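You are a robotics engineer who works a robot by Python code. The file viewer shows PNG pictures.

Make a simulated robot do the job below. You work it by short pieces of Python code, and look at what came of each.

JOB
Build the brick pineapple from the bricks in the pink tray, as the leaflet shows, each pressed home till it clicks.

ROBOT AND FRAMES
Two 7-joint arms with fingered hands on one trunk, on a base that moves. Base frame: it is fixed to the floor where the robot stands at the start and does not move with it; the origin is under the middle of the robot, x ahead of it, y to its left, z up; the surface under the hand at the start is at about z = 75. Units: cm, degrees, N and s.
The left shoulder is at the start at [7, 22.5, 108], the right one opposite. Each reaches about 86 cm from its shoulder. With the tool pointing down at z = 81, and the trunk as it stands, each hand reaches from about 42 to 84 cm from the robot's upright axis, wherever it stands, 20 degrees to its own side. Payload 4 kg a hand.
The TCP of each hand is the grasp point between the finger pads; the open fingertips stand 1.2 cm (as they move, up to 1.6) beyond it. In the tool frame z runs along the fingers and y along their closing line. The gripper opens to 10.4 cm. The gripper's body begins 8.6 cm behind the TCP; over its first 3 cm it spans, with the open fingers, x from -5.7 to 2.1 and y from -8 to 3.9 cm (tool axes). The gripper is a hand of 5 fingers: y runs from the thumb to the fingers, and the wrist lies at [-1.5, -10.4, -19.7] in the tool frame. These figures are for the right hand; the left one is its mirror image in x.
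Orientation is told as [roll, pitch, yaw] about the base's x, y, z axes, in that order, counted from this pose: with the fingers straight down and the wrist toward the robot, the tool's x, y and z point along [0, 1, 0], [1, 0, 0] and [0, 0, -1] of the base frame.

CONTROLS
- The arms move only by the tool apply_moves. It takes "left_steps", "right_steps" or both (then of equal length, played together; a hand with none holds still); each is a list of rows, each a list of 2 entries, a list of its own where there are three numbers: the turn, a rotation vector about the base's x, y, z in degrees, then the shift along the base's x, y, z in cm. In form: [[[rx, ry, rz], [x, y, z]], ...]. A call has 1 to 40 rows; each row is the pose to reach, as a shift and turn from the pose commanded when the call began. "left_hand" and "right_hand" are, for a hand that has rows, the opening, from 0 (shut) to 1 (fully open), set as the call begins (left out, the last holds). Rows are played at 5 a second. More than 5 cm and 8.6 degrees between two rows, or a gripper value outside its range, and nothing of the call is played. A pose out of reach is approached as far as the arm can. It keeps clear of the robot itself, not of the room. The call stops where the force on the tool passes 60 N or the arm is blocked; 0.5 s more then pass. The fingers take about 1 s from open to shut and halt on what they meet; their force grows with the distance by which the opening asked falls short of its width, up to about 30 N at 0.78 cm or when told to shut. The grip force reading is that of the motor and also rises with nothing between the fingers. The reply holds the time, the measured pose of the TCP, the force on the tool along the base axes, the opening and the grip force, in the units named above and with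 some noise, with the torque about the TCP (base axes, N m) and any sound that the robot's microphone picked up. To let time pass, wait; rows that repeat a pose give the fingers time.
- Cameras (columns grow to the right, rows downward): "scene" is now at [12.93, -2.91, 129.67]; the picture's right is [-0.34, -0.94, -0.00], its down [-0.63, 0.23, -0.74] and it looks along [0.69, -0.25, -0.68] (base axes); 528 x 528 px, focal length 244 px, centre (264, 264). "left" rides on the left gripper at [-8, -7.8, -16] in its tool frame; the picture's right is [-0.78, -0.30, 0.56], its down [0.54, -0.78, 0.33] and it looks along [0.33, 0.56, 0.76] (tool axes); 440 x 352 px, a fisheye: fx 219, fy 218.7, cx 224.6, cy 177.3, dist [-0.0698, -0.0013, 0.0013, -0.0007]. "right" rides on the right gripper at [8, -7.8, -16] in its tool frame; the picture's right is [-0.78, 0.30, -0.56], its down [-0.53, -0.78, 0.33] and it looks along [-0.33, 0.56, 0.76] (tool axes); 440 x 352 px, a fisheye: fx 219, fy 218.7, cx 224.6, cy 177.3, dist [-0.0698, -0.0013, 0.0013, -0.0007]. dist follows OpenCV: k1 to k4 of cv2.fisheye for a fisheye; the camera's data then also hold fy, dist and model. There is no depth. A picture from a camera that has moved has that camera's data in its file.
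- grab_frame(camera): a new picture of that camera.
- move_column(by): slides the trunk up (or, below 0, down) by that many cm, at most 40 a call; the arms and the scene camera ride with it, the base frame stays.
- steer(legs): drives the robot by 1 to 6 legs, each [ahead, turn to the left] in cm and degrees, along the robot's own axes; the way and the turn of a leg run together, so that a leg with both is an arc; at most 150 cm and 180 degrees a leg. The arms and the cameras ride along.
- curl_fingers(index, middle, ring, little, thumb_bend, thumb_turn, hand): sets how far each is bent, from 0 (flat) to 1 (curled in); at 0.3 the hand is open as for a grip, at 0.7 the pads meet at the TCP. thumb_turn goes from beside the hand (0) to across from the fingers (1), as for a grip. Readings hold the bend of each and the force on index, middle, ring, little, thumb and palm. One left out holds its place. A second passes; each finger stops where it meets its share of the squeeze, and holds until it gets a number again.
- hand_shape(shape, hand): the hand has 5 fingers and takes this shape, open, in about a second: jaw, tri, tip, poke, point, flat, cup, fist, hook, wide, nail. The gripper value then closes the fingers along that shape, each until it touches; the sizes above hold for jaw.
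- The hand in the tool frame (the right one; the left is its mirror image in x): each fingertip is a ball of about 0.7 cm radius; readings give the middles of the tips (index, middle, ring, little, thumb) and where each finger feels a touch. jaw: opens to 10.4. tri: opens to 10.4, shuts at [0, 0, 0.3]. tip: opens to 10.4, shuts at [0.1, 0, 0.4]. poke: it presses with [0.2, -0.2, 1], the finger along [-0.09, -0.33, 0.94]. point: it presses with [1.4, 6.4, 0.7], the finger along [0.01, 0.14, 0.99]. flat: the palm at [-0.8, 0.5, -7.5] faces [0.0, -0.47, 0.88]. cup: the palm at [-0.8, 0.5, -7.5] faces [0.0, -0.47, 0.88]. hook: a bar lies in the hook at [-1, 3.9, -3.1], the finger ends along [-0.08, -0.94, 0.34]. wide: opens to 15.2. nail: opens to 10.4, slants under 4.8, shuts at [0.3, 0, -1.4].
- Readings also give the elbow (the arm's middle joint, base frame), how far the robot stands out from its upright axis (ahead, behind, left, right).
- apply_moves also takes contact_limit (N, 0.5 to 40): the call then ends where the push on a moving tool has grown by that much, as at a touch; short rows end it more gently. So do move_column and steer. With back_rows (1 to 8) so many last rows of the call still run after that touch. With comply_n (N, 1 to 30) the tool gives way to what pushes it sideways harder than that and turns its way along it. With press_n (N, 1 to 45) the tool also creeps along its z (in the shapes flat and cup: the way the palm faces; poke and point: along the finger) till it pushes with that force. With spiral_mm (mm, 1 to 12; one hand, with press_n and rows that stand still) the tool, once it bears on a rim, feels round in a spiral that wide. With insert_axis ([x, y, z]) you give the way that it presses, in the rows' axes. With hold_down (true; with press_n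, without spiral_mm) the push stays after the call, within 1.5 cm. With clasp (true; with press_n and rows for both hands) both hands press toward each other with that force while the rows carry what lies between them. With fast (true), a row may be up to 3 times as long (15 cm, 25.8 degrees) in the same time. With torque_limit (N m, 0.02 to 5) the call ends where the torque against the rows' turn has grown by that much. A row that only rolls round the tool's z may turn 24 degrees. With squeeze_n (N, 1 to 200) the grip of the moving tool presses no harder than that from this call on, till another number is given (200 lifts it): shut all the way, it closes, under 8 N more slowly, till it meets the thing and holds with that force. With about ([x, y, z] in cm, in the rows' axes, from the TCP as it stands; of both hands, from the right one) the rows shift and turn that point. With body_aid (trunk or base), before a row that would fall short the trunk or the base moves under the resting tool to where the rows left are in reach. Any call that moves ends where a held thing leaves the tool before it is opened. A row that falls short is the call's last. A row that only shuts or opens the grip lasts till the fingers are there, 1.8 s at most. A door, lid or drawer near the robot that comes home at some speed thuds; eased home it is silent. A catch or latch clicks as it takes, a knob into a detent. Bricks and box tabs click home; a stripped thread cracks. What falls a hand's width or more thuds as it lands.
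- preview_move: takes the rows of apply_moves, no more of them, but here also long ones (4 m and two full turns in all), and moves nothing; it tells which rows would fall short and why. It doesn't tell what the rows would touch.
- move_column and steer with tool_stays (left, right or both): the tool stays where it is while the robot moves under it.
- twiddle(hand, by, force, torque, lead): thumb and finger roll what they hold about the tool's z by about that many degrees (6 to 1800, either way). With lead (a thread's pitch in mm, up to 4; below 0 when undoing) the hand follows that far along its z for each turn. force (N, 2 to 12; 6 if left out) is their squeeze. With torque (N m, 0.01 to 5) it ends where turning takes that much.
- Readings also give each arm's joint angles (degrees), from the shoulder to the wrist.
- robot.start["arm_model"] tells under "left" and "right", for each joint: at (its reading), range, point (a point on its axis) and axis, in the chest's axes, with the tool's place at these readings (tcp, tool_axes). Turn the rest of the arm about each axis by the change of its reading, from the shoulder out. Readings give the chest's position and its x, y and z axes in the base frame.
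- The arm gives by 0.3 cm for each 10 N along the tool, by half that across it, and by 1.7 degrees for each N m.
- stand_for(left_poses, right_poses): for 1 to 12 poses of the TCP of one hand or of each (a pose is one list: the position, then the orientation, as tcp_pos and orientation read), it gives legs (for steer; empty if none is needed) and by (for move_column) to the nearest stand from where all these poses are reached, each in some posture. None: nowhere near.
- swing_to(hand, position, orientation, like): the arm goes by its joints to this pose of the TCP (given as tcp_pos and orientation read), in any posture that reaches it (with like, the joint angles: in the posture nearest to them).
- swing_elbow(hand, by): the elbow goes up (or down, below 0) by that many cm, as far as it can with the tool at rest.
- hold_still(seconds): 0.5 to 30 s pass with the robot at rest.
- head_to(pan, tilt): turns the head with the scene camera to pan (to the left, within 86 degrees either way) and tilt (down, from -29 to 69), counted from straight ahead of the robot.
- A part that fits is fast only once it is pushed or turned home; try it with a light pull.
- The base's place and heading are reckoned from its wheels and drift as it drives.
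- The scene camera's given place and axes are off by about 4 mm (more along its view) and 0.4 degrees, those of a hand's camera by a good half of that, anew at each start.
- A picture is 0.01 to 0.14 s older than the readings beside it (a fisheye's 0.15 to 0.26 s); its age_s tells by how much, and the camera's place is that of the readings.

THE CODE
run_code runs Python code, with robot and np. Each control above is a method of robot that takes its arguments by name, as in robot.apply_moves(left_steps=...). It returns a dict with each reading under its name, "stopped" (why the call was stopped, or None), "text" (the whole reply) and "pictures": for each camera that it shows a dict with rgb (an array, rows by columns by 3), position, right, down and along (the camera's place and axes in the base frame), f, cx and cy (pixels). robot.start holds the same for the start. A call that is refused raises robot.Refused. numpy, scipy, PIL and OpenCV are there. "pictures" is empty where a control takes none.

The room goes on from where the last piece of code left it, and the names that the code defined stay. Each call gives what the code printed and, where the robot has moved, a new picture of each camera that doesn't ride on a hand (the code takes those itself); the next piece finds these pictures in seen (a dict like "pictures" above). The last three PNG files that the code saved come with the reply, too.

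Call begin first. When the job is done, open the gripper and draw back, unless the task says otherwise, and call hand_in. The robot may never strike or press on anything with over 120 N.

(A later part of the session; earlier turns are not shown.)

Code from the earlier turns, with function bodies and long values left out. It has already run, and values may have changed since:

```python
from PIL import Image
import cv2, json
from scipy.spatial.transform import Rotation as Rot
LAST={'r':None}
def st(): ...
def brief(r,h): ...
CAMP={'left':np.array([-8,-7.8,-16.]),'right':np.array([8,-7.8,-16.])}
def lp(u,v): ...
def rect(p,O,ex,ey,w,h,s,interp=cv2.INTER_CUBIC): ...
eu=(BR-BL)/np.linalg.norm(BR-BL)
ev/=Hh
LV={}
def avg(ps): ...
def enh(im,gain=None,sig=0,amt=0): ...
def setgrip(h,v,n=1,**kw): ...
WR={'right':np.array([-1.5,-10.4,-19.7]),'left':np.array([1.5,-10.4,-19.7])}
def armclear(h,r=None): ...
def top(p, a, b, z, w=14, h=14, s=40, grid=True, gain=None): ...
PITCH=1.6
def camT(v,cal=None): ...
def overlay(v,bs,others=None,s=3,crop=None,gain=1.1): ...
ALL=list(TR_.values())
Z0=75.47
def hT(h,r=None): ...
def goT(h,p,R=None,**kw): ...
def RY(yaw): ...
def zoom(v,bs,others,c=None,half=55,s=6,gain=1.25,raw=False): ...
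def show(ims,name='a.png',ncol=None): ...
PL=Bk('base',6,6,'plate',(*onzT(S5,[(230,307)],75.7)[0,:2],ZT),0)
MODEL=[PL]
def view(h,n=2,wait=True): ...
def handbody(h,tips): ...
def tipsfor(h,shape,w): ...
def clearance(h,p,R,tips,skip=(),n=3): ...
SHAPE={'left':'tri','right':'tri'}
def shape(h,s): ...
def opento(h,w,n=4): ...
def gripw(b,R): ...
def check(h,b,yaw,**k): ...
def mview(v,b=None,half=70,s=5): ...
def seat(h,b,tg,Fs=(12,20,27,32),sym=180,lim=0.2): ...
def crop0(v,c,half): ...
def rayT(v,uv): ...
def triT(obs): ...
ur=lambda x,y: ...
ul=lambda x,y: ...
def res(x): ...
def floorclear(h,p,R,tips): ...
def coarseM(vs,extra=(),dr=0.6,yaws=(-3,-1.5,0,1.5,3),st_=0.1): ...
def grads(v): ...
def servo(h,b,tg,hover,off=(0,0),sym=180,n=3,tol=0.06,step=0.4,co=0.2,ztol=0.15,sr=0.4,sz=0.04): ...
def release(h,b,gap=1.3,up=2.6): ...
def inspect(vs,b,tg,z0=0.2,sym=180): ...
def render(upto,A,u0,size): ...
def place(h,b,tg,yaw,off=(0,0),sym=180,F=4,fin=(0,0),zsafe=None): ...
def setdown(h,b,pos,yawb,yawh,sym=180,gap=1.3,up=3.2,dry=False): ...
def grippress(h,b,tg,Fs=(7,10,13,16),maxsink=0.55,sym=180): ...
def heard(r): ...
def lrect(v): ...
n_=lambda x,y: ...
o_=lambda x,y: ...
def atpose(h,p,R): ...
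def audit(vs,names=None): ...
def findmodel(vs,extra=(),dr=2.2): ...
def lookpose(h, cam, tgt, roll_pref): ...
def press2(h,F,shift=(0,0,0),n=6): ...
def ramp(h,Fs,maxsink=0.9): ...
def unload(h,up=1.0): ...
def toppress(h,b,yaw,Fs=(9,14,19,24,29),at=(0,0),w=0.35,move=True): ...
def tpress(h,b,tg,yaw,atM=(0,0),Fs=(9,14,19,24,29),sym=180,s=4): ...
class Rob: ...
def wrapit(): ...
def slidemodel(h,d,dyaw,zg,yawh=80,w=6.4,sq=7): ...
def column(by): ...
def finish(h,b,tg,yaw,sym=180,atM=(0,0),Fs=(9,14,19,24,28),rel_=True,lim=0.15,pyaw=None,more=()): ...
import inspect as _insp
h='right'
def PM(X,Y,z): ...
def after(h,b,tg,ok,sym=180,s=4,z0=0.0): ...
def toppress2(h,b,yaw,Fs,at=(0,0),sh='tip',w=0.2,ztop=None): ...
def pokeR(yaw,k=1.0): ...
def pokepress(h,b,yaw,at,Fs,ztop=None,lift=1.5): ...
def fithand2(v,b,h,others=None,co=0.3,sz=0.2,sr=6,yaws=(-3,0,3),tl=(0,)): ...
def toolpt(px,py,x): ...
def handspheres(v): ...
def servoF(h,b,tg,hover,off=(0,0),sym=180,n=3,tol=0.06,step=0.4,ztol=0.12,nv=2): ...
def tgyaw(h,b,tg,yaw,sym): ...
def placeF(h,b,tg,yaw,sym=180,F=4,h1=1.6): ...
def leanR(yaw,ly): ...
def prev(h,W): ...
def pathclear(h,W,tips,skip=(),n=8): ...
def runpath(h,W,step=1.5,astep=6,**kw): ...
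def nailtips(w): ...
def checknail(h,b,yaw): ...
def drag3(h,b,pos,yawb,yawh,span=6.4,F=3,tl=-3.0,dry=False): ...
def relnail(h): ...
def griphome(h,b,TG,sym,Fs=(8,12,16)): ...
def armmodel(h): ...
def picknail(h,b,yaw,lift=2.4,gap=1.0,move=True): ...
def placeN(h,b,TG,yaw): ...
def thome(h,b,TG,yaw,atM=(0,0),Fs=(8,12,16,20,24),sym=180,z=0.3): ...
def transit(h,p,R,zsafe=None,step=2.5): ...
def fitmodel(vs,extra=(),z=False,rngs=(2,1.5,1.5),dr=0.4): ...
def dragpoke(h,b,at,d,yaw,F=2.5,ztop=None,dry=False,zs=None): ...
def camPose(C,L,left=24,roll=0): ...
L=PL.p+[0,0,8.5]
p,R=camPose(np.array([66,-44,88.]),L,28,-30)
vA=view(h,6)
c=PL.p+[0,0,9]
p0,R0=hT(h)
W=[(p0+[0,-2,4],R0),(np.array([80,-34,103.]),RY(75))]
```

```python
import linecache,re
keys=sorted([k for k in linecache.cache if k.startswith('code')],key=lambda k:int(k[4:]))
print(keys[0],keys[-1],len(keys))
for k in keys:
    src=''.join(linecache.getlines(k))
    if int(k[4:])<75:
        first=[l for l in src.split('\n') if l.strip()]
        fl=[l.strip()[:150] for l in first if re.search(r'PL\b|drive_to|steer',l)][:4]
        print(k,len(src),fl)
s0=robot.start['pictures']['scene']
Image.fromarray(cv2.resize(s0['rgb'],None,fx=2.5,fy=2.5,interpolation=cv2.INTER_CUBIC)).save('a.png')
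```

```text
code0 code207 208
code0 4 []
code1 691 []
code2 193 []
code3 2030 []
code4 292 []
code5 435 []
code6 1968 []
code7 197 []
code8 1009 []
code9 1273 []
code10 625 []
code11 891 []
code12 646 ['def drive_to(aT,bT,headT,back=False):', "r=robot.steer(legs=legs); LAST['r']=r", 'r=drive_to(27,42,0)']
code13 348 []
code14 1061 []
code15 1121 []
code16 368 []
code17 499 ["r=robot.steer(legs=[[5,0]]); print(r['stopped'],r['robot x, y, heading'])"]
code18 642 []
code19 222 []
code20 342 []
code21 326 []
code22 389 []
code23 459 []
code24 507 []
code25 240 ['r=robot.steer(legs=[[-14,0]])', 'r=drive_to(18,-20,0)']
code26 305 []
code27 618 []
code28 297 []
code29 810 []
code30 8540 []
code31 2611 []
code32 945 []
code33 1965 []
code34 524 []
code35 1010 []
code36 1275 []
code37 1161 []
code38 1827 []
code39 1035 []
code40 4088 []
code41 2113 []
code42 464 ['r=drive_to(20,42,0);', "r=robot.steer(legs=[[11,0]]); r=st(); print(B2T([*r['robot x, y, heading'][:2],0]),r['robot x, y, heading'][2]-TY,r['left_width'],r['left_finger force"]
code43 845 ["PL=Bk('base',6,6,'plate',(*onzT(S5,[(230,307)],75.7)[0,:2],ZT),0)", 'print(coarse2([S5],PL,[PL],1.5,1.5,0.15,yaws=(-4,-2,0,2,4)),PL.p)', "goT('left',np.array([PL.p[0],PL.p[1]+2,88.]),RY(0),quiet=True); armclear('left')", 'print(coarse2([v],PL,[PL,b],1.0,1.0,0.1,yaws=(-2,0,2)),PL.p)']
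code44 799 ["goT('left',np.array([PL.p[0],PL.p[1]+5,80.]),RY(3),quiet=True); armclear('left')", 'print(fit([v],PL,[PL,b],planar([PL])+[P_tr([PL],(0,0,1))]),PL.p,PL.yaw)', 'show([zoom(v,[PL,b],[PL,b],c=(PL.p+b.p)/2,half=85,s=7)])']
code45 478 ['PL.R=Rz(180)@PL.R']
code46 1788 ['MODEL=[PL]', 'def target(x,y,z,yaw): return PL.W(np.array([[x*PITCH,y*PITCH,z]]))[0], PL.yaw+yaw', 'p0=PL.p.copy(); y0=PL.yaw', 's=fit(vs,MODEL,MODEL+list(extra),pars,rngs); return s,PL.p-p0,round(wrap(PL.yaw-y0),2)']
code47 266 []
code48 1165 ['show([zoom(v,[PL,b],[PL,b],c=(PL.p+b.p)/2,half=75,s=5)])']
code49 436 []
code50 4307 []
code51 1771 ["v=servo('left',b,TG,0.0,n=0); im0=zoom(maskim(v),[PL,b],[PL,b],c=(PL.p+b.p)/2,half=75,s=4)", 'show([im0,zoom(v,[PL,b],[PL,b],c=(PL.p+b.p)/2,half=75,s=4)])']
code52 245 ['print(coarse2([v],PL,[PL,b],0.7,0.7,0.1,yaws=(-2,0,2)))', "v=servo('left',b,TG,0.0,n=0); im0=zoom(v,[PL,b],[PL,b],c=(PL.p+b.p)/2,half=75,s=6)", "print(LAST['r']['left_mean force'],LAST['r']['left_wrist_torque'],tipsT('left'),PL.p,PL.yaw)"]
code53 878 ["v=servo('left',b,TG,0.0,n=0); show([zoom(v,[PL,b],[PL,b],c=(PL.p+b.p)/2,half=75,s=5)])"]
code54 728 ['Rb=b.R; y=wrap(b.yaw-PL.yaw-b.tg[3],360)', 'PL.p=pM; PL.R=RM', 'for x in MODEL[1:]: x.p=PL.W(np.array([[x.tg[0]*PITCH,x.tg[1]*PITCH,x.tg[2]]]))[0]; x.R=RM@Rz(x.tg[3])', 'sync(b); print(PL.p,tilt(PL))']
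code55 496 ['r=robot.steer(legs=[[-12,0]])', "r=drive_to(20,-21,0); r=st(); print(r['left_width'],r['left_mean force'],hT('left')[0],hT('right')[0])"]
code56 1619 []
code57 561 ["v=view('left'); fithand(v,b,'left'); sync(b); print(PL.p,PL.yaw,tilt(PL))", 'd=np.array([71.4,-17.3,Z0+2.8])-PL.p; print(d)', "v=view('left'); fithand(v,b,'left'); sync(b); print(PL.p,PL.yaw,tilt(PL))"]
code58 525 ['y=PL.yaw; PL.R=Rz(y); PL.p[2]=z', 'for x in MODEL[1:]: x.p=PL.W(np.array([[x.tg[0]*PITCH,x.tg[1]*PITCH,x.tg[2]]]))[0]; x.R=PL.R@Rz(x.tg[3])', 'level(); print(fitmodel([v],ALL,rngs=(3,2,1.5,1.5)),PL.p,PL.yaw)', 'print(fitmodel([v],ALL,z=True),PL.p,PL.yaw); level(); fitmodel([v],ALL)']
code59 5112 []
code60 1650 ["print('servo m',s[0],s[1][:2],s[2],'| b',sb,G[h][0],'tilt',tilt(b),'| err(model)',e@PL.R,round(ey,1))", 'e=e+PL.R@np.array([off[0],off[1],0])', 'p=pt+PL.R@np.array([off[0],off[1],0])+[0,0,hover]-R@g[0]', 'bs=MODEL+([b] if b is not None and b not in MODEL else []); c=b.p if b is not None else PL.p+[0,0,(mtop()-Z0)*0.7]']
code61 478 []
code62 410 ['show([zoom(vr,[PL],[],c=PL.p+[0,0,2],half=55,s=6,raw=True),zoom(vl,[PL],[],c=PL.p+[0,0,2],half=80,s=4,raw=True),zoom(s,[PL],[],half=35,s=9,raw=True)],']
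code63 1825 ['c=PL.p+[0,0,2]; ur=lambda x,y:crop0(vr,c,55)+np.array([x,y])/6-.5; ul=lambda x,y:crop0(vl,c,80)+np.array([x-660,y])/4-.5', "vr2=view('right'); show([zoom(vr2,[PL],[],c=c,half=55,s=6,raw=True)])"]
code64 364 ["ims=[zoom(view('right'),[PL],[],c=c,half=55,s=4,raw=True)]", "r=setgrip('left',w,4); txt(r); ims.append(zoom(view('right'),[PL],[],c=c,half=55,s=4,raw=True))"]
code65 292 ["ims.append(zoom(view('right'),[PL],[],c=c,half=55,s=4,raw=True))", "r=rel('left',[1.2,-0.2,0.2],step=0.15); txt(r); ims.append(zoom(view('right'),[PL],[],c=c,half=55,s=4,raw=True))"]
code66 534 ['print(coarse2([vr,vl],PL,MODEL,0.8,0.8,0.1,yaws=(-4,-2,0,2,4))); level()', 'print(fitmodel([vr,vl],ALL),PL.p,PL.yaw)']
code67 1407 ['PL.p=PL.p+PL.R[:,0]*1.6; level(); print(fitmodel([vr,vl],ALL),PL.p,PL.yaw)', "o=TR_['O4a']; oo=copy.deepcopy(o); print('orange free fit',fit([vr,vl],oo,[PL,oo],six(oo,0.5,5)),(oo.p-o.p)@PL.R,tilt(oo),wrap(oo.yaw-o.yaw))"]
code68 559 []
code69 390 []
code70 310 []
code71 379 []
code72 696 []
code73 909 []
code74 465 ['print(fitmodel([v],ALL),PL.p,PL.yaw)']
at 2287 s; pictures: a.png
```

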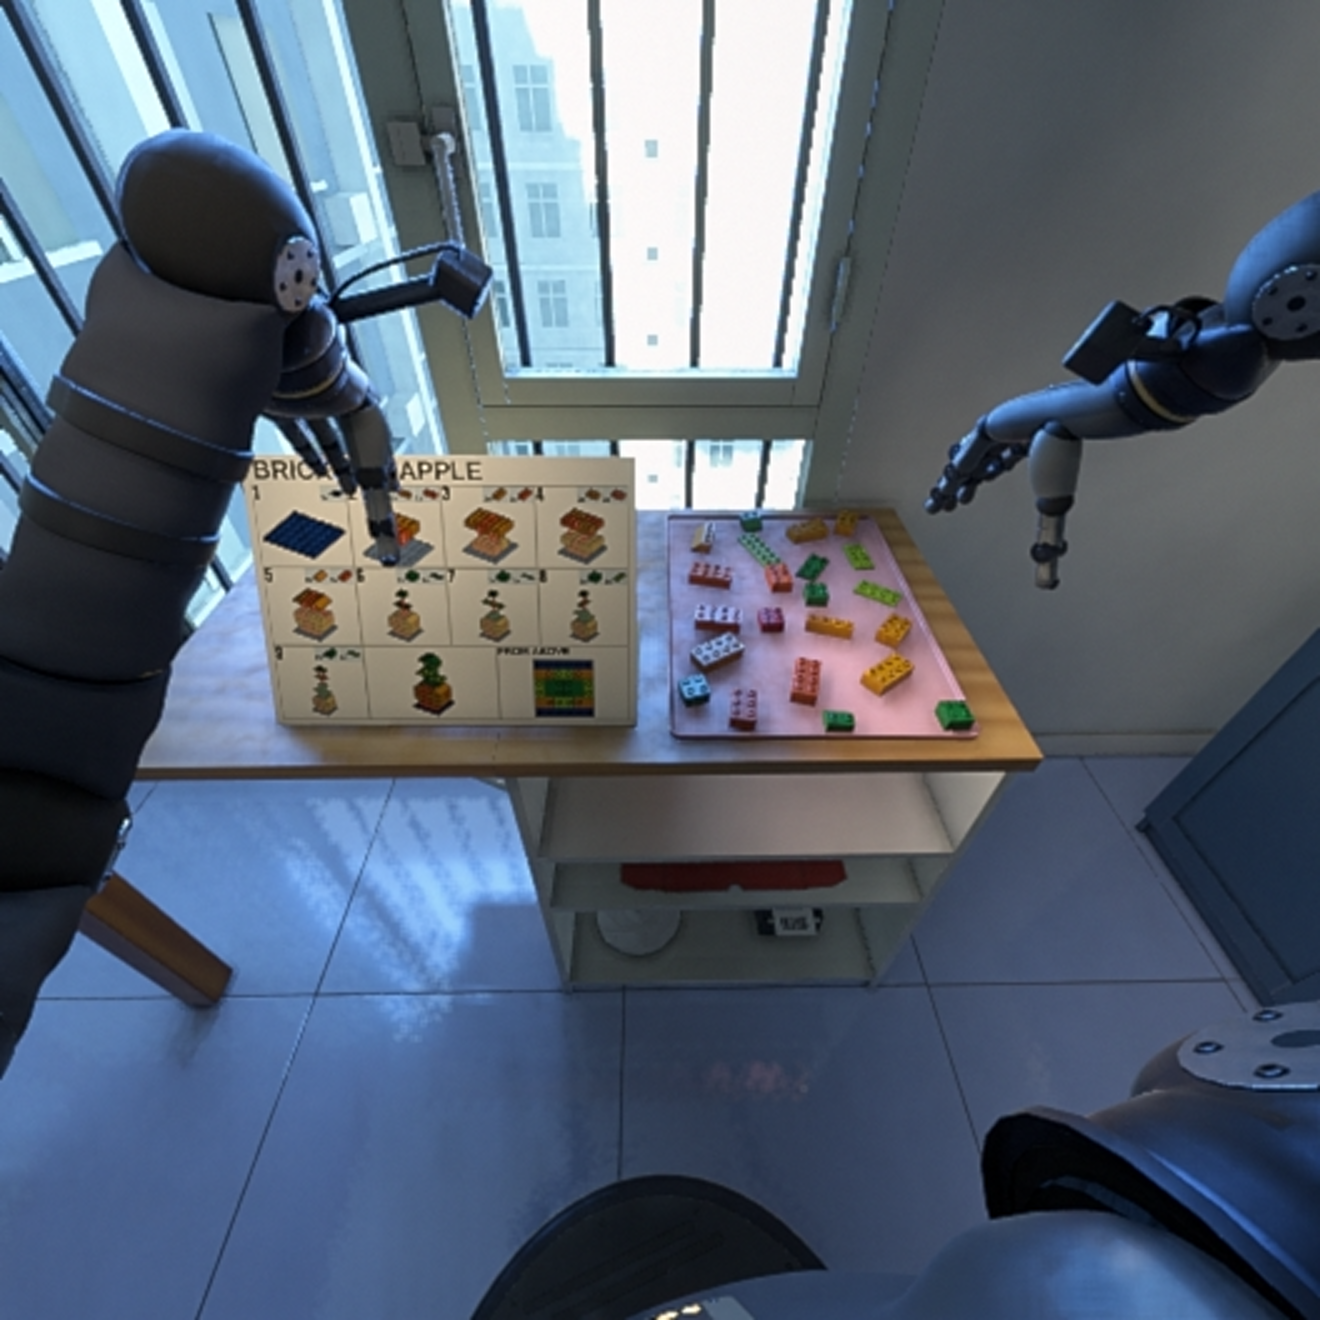

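```python
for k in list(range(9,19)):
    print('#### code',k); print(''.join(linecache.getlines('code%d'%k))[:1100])
ims=[]
for n in ['S2','P1','P2','P3','P4','P5','P6','P7']:
    p=globals()[n]
    im=top(p,97,42,75.6,w=40,h=36,s=11,gain=1.4); im=np.ascontiguousarray(im); cv2.putText(im,n,(5,25),0,0.8,(255,0,0),2); ims.append(im)
show(ims,'a.png',4)
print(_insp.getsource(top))
```

```text
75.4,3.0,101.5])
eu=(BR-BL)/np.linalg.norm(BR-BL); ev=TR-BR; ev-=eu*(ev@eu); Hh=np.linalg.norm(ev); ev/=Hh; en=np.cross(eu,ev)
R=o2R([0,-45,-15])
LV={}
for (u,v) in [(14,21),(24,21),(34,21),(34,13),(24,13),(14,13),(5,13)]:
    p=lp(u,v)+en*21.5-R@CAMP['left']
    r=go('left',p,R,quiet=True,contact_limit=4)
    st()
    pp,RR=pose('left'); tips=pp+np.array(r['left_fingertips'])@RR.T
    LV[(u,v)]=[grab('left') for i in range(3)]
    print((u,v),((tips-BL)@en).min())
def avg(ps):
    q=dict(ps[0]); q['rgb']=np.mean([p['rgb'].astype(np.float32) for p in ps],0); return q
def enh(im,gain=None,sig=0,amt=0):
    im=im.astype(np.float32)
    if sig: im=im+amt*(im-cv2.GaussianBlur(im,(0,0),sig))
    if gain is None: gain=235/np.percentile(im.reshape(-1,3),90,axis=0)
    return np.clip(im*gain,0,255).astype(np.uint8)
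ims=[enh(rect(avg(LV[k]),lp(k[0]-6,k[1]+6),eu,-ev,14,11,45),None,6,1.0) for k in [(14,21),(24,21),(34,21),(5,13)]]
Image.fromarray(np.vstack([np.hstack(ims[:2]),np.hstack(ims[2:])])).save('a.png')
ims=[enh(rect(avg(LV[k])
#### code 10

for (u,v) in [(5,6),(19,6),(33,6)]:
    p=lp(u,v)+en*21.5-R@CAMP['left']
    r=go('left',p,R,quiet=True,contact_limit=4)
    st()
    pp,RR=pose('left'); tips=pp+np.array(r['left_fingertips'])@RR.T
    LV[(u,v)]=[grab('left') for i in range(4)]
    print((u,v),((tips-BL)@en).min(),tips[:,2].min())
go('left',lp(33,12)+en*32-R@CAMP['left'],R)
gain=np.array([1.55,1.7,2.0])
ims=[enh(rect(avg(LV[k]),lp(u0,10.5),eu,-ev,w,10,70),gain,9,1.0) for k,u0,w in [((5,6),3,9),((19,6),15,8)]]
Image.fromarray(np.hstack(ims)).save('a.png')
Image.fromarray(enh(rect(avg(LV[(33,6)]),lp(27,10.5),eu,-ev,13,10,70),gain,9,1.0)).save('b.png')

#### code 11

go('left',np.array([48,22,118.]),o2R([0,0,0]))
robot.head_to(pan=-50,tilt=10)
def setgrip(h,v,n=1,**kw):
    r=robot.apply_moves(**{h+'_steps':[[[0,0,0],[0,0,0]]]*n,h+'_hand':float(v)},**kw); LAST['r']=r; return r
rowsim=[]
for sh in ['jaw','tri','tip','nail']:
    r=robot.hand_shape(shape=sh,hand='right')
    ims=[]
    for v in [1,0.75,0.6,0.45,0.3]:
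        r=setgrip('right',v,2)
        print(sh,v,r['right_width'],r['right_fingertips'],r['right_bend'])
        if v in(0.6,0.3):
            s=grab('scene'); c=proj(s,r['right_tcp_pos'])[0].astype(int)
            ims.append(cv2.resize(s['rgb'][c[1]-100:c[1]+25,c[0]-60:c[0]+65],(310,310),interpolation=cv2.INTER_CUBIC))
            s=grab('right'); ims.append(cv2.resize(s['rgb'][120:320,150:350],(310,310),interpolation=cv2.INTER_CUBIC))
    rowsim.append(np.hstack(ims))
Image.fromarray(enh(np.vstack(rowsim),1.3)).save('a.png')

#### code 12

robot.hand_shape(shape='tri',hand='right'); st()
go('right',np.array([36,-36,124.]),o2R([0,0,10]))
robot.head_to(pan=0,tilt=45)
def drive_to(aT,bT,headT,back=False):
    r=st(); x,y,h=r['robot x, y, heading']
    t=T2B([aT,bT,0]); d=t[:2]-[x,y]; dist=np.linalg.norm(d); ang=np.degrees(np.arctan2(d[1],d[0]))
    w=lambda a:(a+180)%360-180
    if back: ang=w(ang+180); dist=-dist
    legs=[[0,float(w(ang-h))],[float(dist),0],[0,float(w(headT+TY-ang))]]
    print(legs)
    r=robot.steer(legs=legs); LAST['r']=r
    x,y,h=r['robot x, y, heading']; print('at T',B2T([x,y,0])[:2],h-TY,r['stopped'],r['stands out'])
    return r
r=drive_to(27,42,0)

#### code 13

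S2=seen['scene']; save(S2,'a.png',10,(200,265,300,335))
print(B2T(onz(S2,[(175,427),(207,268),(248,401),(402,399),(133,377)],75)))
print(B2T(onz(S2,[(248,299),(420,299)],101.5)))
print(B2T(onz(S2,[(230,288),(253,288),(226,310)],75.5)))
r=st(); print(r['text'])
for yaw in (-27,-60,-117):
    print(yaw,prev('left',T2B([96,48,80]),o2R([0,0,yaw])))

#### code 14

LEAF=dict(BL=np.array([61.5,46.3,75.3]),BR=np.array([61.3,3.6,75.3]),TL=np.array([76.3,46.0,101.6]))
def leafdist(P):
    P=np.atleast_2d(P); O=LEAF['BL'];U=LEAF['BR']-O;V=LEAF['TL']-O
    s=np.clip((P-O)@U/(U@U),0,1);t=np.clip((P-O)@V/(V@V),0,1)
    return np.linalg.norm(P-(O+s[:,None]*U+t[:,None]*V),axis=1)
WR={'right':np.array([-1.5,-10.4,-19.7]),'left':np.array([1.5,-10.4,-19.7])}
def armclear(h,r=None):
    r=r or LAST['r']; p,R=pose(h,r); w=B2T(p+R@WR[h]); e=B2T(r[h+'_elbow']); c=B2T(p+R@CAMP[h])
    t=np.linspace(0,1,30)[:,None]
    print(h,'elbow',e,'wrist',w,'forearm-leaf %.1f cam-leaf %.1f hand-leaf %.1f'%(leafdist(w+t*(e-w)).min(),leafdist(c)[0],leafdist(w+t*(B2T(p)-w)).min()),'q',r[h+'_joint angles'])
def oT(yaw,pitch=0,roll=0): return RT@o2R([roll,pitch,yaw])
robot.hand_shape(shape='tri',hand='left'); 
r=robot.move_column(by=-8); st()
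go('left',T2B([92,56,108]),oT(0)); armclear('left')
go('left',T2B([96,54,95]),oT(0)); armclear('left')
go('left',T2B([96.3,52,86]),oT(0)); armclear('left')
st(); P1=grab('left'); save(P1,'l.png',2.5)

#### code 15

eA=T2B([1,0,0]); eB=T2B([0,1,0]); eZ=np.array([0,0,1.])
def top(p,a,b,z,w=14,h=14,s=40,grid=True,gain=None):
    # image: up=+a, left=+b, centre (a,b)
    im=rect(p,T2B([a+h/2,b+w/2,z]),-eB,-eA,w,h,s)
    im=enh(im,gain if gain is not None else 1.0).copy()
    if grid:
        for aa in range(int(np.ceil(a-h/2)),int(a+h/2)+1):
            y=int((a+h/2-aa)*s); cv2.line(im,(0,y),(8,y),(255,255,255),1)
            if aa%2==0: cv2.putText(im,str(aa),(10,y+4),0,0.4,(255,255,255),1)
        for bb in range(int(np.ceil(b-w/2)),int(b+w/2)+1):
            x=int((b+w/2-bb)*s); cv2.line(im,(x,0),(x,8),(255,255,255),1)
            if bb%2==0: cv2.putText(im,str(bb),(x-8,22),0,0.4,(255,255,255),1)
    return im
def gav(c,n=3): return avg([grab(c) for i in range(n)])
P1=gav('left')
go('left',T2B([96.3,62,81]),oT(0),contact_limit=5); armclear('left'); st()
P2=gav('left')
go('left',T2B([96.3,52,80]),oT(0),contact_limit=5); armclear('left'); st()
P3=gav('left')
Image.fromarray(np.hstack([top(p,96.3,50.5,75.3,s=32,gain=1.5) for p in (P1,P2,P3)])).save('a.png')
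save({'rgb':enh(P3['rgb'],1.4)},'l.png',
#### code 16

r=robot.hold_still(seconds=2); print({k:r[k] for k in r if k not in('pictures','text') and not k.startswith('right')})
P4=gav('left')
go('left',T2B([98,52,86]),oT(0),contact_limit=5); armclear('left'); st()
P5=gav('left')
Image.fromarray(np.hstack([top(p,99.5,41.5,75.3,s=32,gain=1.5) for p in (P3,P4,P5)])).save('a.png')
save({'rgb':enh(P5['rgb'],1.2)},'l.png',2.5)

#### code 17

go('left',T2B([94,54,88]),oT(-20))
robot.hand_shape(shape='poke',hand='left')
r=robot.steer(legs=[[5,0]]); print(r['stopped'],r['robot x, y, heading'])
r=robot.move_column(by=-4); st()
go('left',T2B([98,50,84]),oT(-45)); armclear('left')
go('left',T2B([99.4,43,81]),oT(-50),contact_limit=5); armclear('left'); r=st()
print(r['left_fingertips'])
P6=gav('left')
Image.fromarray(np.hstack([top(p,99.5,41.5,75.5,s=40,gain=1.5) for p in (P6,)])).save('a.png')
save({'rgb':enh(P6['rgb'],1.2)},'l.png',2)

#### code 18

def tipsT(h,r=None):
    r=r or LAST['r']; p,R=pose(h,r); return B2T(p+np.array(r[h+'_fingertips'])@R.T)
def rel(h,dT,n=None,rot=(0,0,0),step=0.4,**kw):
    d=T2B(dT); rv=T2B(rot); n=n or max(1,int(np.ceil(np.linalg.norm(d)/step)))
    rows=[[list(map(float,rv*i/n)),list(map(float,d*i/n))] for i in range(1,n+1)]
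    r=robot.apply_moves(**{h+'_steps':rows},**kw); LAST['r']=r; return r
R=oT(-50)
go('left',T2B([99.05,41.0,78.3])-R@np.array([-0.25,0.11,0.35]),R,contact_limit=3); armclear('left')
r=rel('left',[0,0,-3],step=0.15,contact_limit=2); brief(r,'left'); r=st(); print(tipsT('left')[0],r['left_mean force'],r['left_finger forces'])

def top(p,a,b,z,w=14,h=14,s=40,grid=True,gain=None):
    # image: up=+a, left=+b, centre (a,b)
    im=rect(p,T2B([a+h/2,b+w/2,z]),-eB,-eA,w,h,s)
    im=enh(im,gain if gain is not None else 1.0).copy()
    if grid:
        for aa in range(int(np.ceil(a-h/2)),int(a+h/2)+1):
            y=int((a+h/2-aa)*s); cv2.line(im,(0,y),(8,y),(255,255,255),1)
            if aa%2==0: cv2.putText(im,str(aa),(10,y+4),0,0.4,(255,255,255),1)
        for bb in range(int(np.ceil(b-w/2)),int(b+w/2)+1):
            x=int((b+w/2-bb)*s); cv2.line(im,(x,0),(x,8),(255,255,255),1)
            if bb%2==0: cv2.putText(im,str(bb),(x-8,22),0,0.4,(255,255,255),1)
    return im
at 2287 s; pictures: a.png
```

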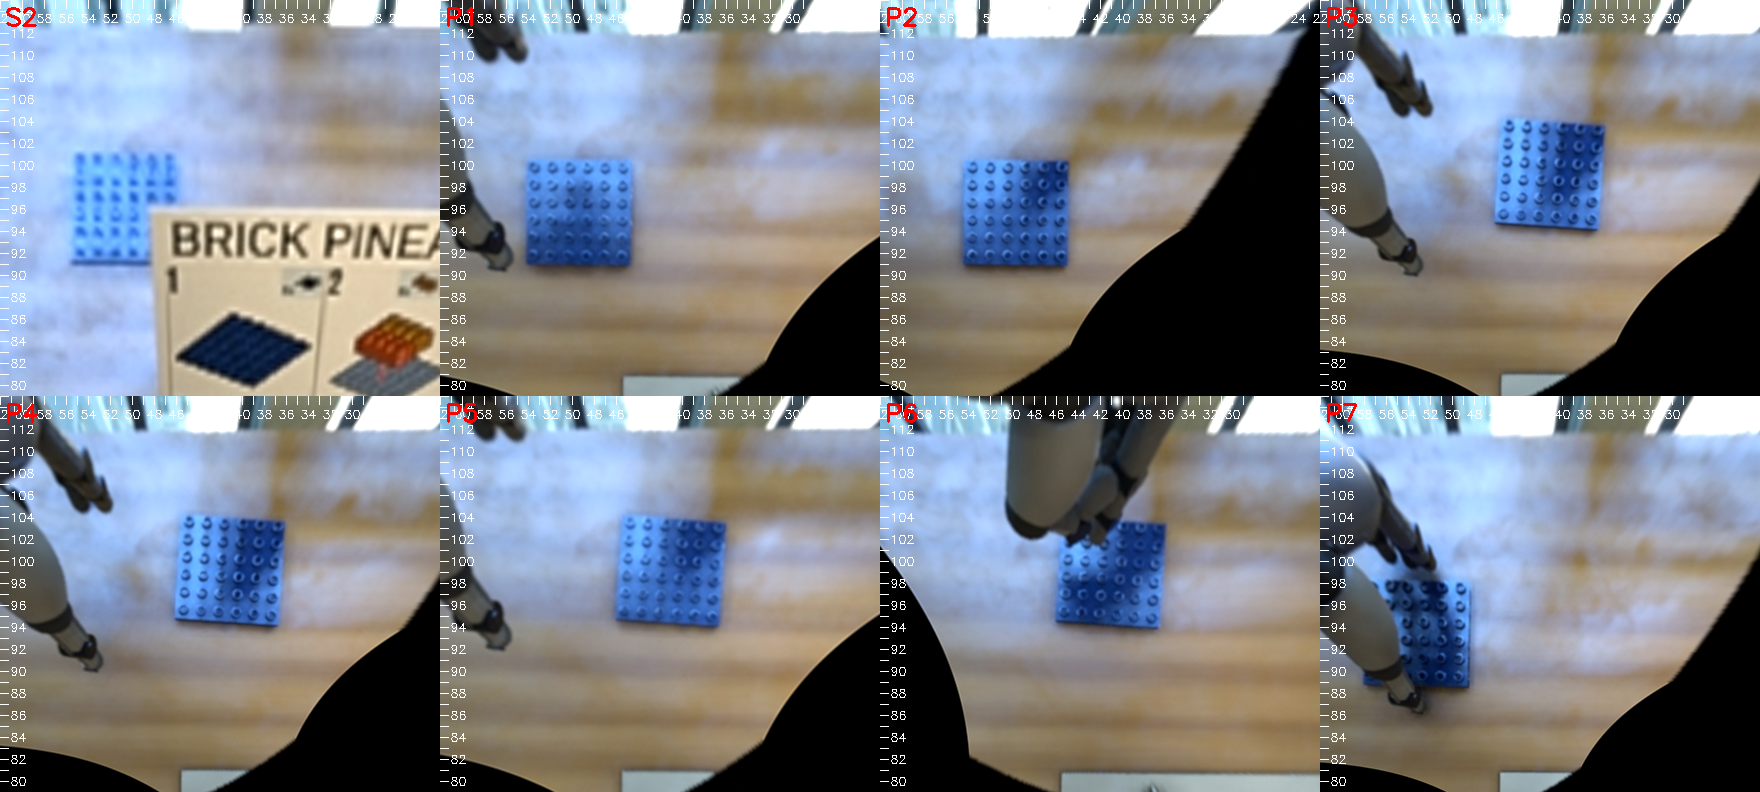

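```python
print(LV.keys(),eu,ev,lp(0,0))
gain=np.array([1.5,1.65,1.9])
def panel(k,u0,v0,w,hh,s=55): return enh(rect(avg(LV[k]),lp(u0,v0),eu,-ev,w,hh,s),gain,7,0.8)
ims=[panel((14,21),10.5,27,11,9.5),panel((24,21),20.5,27,11,9.5),panel((34,21),30.5,27,11.5,9.5),panel((5,13),0.5,18.5,11,9.5),panel((14,13),10.5,18.5,11,9.5),panel((24,13),20.5,18.5,11,9.5)]
show(ims,'a.png',3)
ims=[panel((34,13),30.5,18.5,11.5,9.5,65),panel((5,6),0.5,10,11,9.8,65),panel((19,6),13.5,10,11,9.8,65),panel((33,6),27,10,13,9.8,65)]
show(ims,'b.png',2)
```

```text
dict_keys([(14, 21), (24, 21), (34, 21), (34, 13), (24, 13), (14, 13), (5, 13), (5, 6), (19, 6), (33, 6)]) [-0.35 -0.94  0.  ] [ 0.46 -0.17  0.87] [73.18 22.58 75.5 ]
at 2287 s; pictures: a.png, b.png
```

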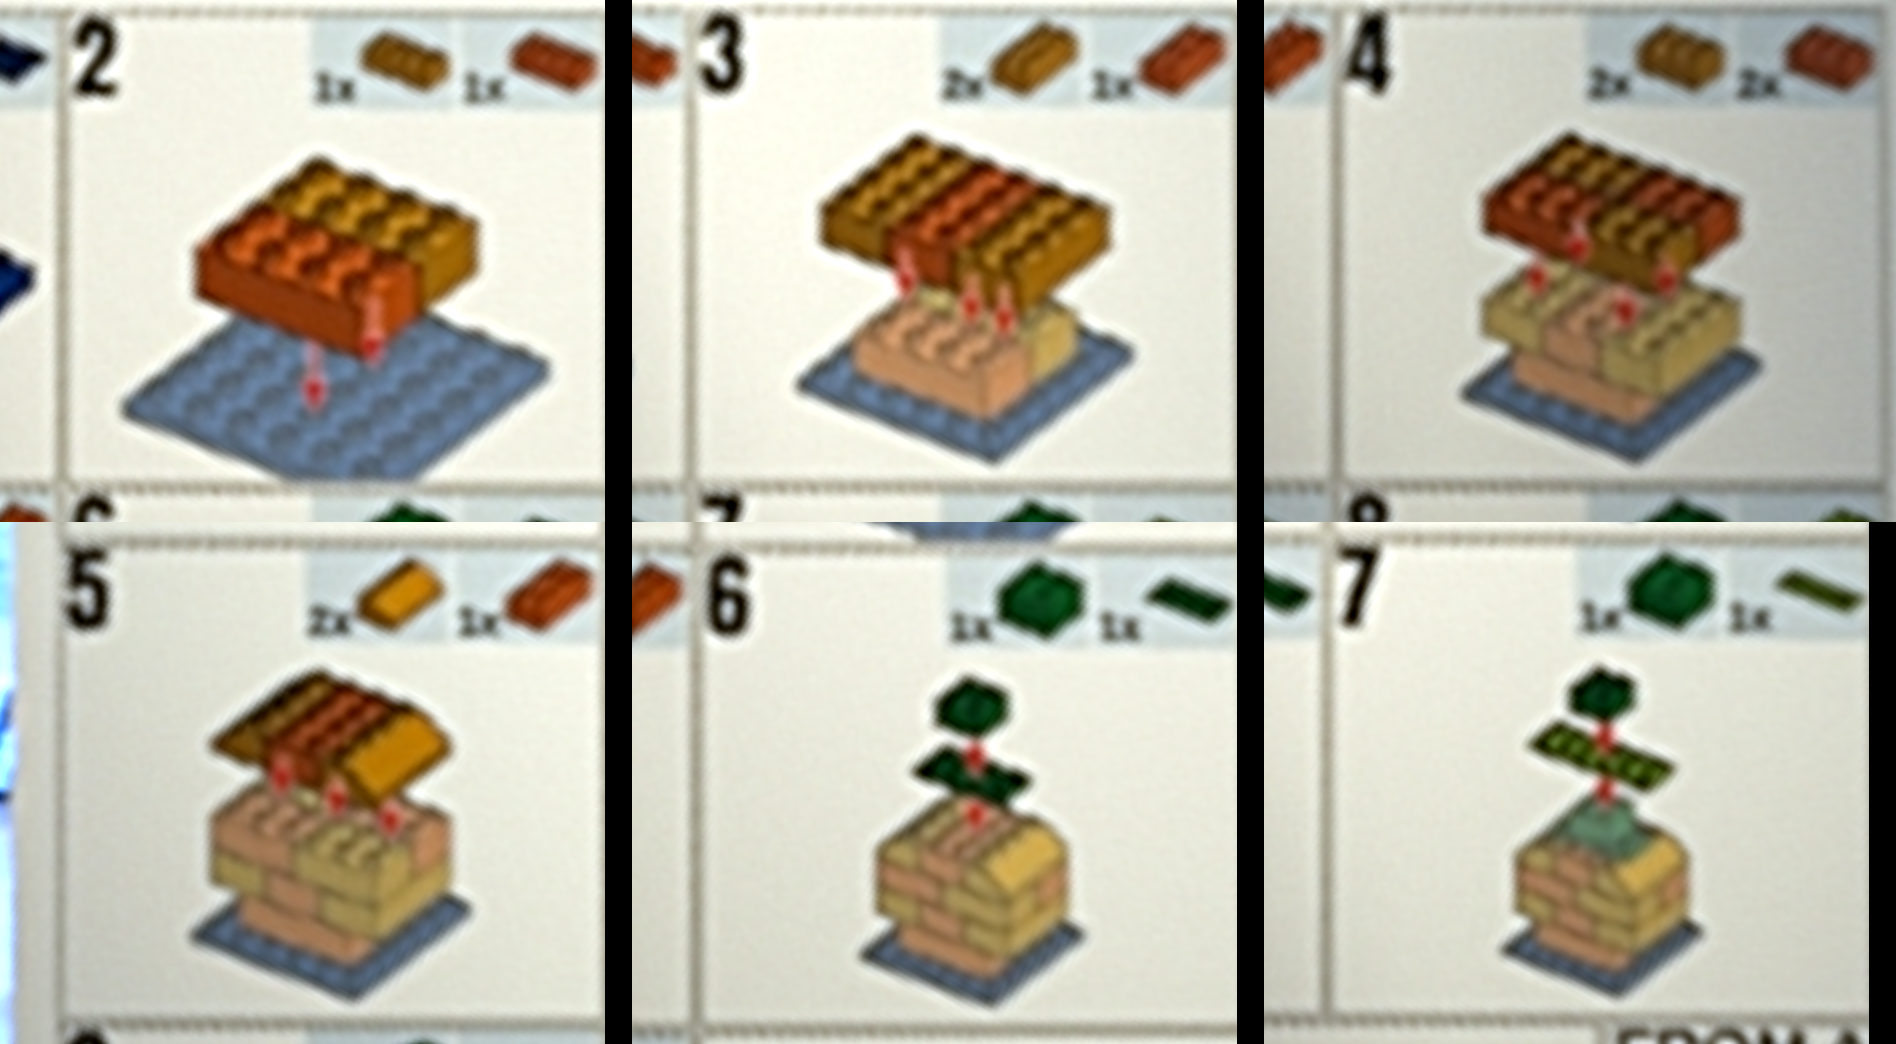

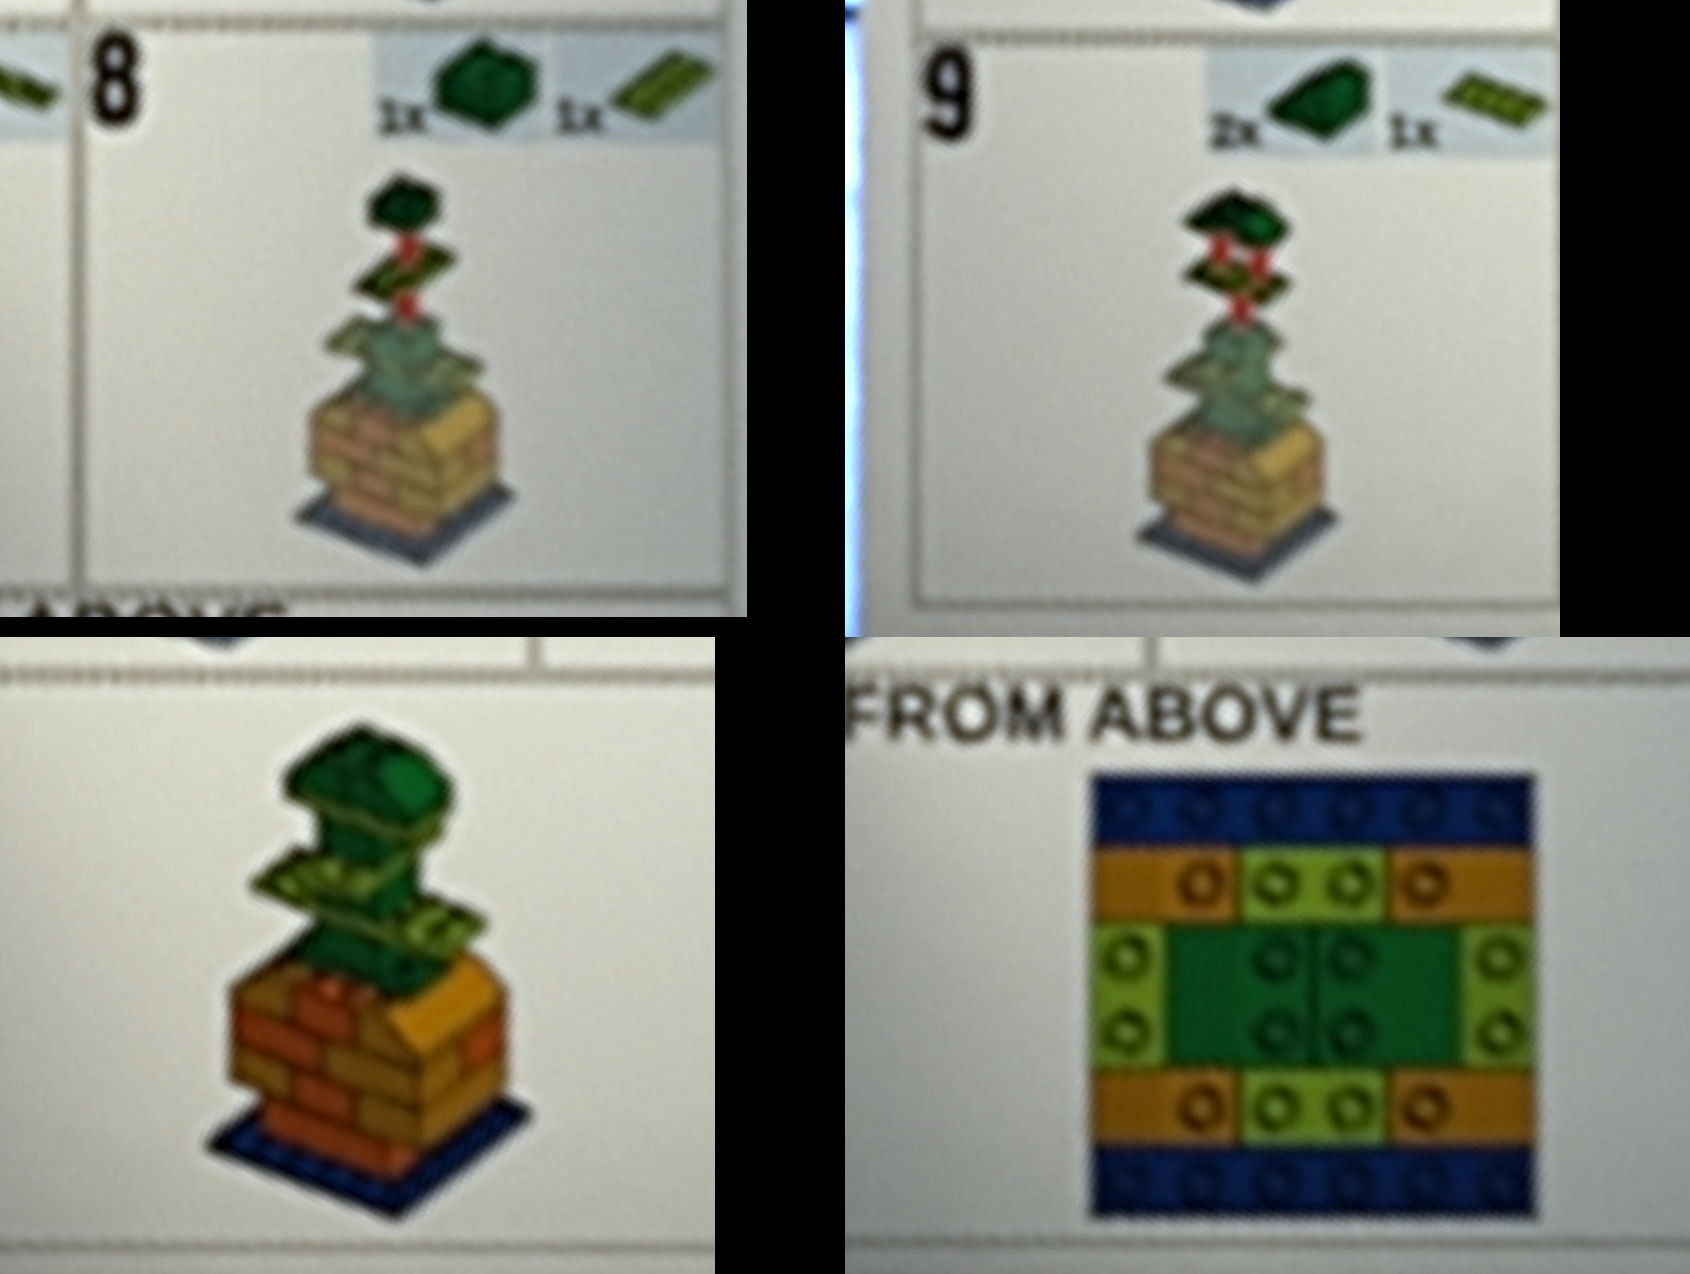

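```python
wrapit()
hl='left'; print(hT(hl),SHAPE,st()['left_joint angles'],LAST['r']['chest position'])
def sideR(tl=30):
    eX,eY=PL.R[:,0],PL.R[:,1]; y=-eX; z=eY*np.cos(np.radians(tl))-np.array([0,0,1.])*np.sin(np.radians(tl)); return np.c_[np.cross(y,z),y,z]
for tl in (25,32,40):
  for dy in (-0.4,-0.9):
    R=sideR(tl); p=PL.W(np.array([[0,dy,5.4]]))[0]-R[:,2]*0.35
    tips=tipsfor(hl,'tri',10.4)
    W=[(np.array([55,5,108.]),Rot.from_rotvec(Rot.from_matrix(R@hT(hl)[1].T).as_rotvec()*0.6).as_matrix()@hT(hl)[1]),(p-R[:,2]*9+[-1,0,6],R),(p-R[:,2]*6,R),(p,R)]
    print(tl,dy,p.round(1),clearance(hl,p,R,tips,[],5),floorclear(hl,p,R,tips),pathclear(hl,W,tips)[:3],prev(hl,W)[:160])
print('wrist',p+R@WR[hl],'cam',p+R@CAMP[hl])
```

```text
(array([ 37.87,  34.77, 122.15]), array([[-0.5 ,  0.87,  0.  ],
       [ 0.87,  0.5 , -0.  ],
       [-0.01, -0.  , -1.  ]])) {'left': 'tri', 'right': 'tri'} [92.7, 95.1, -45.7, 123.0, 97.2, -97.3, 31.0] [18.37, -25.73, 120.65]
25 -0.4 [ 71.3 -20.4  81. ] [(-0.16, 'YSb'), (-0.15, 'Y3a'), (0.34, 'YSa'), (0.49, 'O3b'), (0.53, 'Y3b')] 2.43 [(21.02, 'leaflet'), (5.42, 'L4a'), (1.89, 'YSa')] every row is in reach
25 -0.9 [ 71.4 -19.9  81. ] [(0.03, 'Y3a'), (0.03, 'YSb'), (0.44, 'YSa'), (0.53, 'O3b'), (0.53, 'Y4c')] 2.43 [(21.02, 'leaflet'), (5.76, 'leaflet'), (2.34, 'YSa')] every row is in reach
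32 -0.4 [ 71.3 -20.4  81.1] [(-0.22, 'YSb'), (-0.06, 'Y3a'), (0.27, 'YSa'), (0.48, 'O3b'), (0.53, 'Y3b')] 3.14 [(21.1, 'leaflet'), (5.26, 'L4a'), (1.59, 'YSa')] every row is in reach
32 -0.9 [ 71.4 -19.9  81.1] [(-0.03, 'YSb'), (0.01, 'Y3a'), (0.38, 'YSa'), (0.53, 'O3b'), (0.53, 'Y4c')] 3.14 [(21.1, 'leaflet'), (5.62, 'L4a'), (2.01, 'YSa')] every row is in reach
40 -0.4 [ 71.3 -20.5  81.1] [(-0.36, 'YSb'), (0.11, 'YSa'), (0.12, 'Y3a'), (0.44, 'O3b'), (0.53, 'Y3b')] 3.98 [(21.19, 'leaflet'), (4.63, 'GSa'), (1.42, 'YSa')] every row is in reach
40 -0.9 [ 71.4 -20.   81.1] [(-0.16, 'YSb'), (0.12, 'Y3a'), (0.28, 'YSa'), (0.53, 'O3b'), (0.53, 'Y4c')] 3.98 [(21.19, 'leaflet'), (5.1, 'GSa'), (1.75, 'YSa')] every row is in reach
wrist [63.65 -2.45 92.61] cam [ 64.79 -11.7   97.51]
at 2287 s; pictures: scene
```

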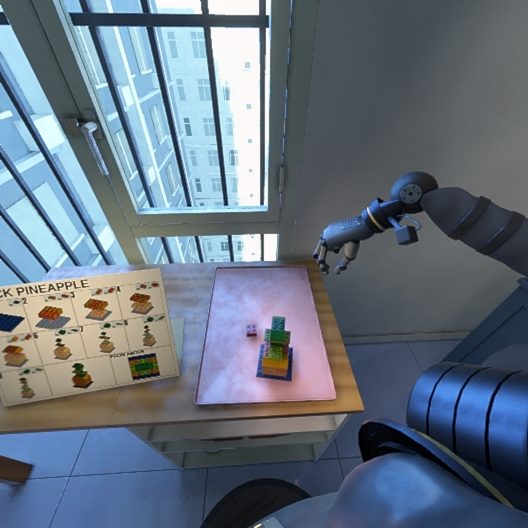

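```python
wrapit()
from scipy.spatial import cKDTree
def surf(x):
    X=x.nx*PITCH/2;Y=x.ny*PITCH/2; g=np.stack(np.meshgrid(np.arange(-X,X+.01,0.16),np.arange(-Y,Y+.01,0.16),np.arange(0,x.h+.01,0.16)),-1).reshape(-1,3)
    d=(g@x.N.T-x.D).max(1); g=g[(d<0.03)&(d>-0.16)]
    a=np.linspace(0,2*np.pi,12,endpoint=False); s=np.vstack([np.c_[sx+0.48*np.cos(a),sy+0.48*np.sin(a),np.full(12,x.h+0.4)] for sx,sy in x.S])
    return x.W(np.vstack([g,s]))
PTS=np.vstack([surf(x) for x in MODEL]); KD=cKDTree(PTS)
def exact(hh,p,R,tips):
    S=handbody(hh,tips); P=p+S[:,:3]@R.T; d=KD.query(P)[0]-S[:,3]
    m=S[:,2]<-1.6; i=np.argmin(np.where(m,d,9)); m2=S[:,2]<-3.5; j=np.argmin(np.where(m2,d,9))
    return round(float(d[i]),2),S[i].round(1).tolist(),round(float(d[j]),2),S[j].round(1).tolist()
for tl in (35,45,52,58):
  for dy,zz in ((-0.3,5.6),(-0.8,5.6),(-1.3,5.6)):
    R=sideR(tl); p=PL.W(np.array([[0,dy,zz]]))[0]-R[:,2]*0.35
    print(tl,dy,zz,exact(hl,p,R,tipsfor(hl,'tri',9.5)))
# centre of mass by volume
vol=np.array([x.nx*x.ny*x.h*(0.8 if x.kind=='slope' else 1) for x in MODEL]); print((vol*np.array([x.p[2]-Z0+x.h/2 for x in MODEL])).sum()/vol.sum(),vol.sum()*2.56)
```

```text
35 -0.3 5.6 (-0.35, [-0.0, -5.3, -2.7, 1.0], -0.08, [-0.1, -5.1, -3.5, 1.0])
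35 -0.8 5.6 (-0.35, [-0.0, -5.3, -2.7, 1.0], 0.16, [-0.1, -5.1, -3.5, 1.0])
35 -1.3 5.6 (-0.28, [-0.0, -5.4, -2.3, 0.9], 0.53, [-0.1, -5.1, -3.5, 1.0])
45 -0.3 5.6 (-0.19, [-0.0, -5.4, -2.3, 0.9], 0.27, [-0.1, -5.1, -3.5, 1.0])
45 -0.8 5.6 (-0.19, [-0.0, -5.4, -2.3, 0.9], 0.3, [-0.1, -5.1, -3.5, 1.0])
45 -1.3 5.6 (-0.19, [-0.0, -5.4, -2.3, 0.9], 0.5, [-0.1, -5.1, -3.5, 1.0])
52 -0.3 5.6 (-0.13, [-0.0, -5.5, -1.8, 0.9], 0.39, [-0.9, 5.3, -4.8, 1.0])
52 -0.8 5.6 (-0.13, [-0.0, -5.5, -1.8, 0.9], 0.49, [-0.1, -5.1, -3.5, 1.0])
52 -1.3 5.6 (-0.13, [-0.0, -5.5, -1.8, 0.9], 0.55, [-0.1, -5.1, -3.5, 1.0])
58 -0.3 5.6 (-0.1, [-0.9, 5.3, -4.8, 1.0], -0.1, [-0.9, 5.3, -4.8, 1.0])
58 -0.8 5.6 (-0.08, [-0.0, -5.5, -1.8, 0.9], 0.3, [-0.9, 5.3, -4.8, 1.0])
58 -1.3 5.6 (-0.08, [-0.0, -5.5, -1.8, 0.9], 0.65, [-0.1, -5.1, -3.5, 1.0])
6.352368972746251 625.2134400000001
at 2287 s; pictures: none, as the robot has not moved
```

```python
wrapit()
v=view(h); print(fitmodel([v],ALL),PL.p,PL.yaw)
shape(hl,'tri'); r=setgrip(hl,1.0,6,squeeze_n=200); print(r['left_fingertips'],r['left_width'])
R=sideR(48); p=PL.W(np.array([[0,-0.5,5.4]]))[0]-R[:,2]*0.35
tips=np.array(r['left_fingertips'])
W=[(np.array([55,5,110.]),Rot.from_rotvec(Rot.from_matrix(R@hT(hl)[1].T).as_rotvec()*0.6).as_matrix()@hT(hl)[1]),(p-R[:,2]*10+[-2,0,5],R),(p-R[:,2]*6,R)]
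print(pathclear(hl,W,tips),prev(hl,W+[(p,R),(p+[0,0,12],R),(p+[-8,0,30],R)])[:200])
runpath(hl,W[:1],step=2.5,astep=6); armclear(hl)
runpath(hl,W[1:2],step=2,astep=5); armclear(hl)
runpath(hl,W[2:],step=1.2); armclear(hl)
vl=view(hl,4); print(fitmodel([vl],ALL),PL.p,PL.yaw)
vr=view(h,3)
show([overlay(vl,MODEL+ALL,s=2.5),overlay(vr,MODEL+ALL,s=2.5)],'a.png')
```

```text
((0.33, 359, 0.29, [-0.0, -0.02]), array([-0.  ,  0.14,  0.  ]), 0.01) [ 71.17 -20.97  75.47] 170.83201318301343
[[-0.89, 5.98, 0.26], [1.01, 6.07, 0.42], [2.47, -0.73, -5.59], [3.55, -0.76, -6.23], [-0.02, -5.9, 0.23]] 9.9
[(22.07, 'leaflet'), (4.12, 'GSa'), (1.49, 'YSb')] every row is in reach
left elbow [ 26.97  37.84 118.82] wrist [ 44.77  13.59 127.7 ] forearm-leaf 45.1 cam-leaf 43.7 hand-leaf 28.4 q [81.2, 55.2, -63.5, 139.8, 80.3, -71.1, 73.1]
left elbow [ 41.96  25.54 105.29] wrist [ 62.43   2.13 107.3 ] forearm-leaf 21.3 cam-leaf 26.3 hand-leaf 18.7 q [60.6, 18.1, -80.6, 102.2, 61.1, -41.6, 58.5]
left elbow [ 42.22  22.15 101.81] wrist [63.91 -0.49 99.11] forearm-leaf 17.0 cam-leaf 23.6 hand-leaf 16.2 q [54.5, 12.3, -85.2, 90.7, 57.0, -33.3, 54.0]
((0.24, 448, 0.3, [-0.0, 0.0]), array([-0.06, -0.02,  0.  ]), 0.14) [ 71.11 -20.99  75.47] 170.97513729568237
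at 2299 s; pictures: scene
```

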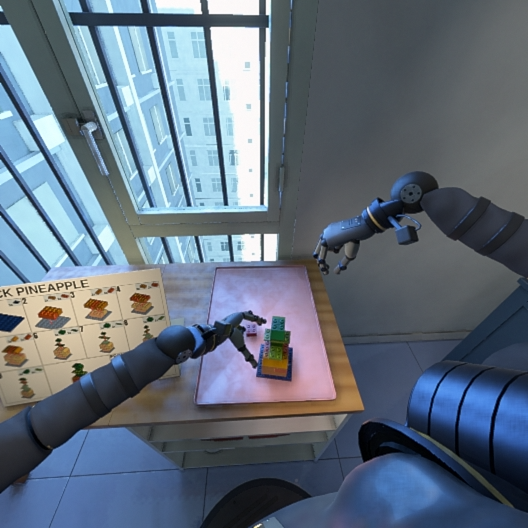

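```python
c=PL.p+[0,0,7]
show([zoom(vl,MODEL,MODEL,c=c,half=120,s=3),zoom(vr,MODEL,MODEL,c=c,half=72,s=5,raw=True)],'b.png')
print(vl['tips'])
```

```text
[[-0.89  5.98  0.26]
 [ 0.9   5.89  0.45]
 [ 2.47 -0.73 -5.59]
 [ 3.55 -0.76 -6.23]
 [-0.02 -5.9   0.23]]
at 2299 s; pictures: b.png
```

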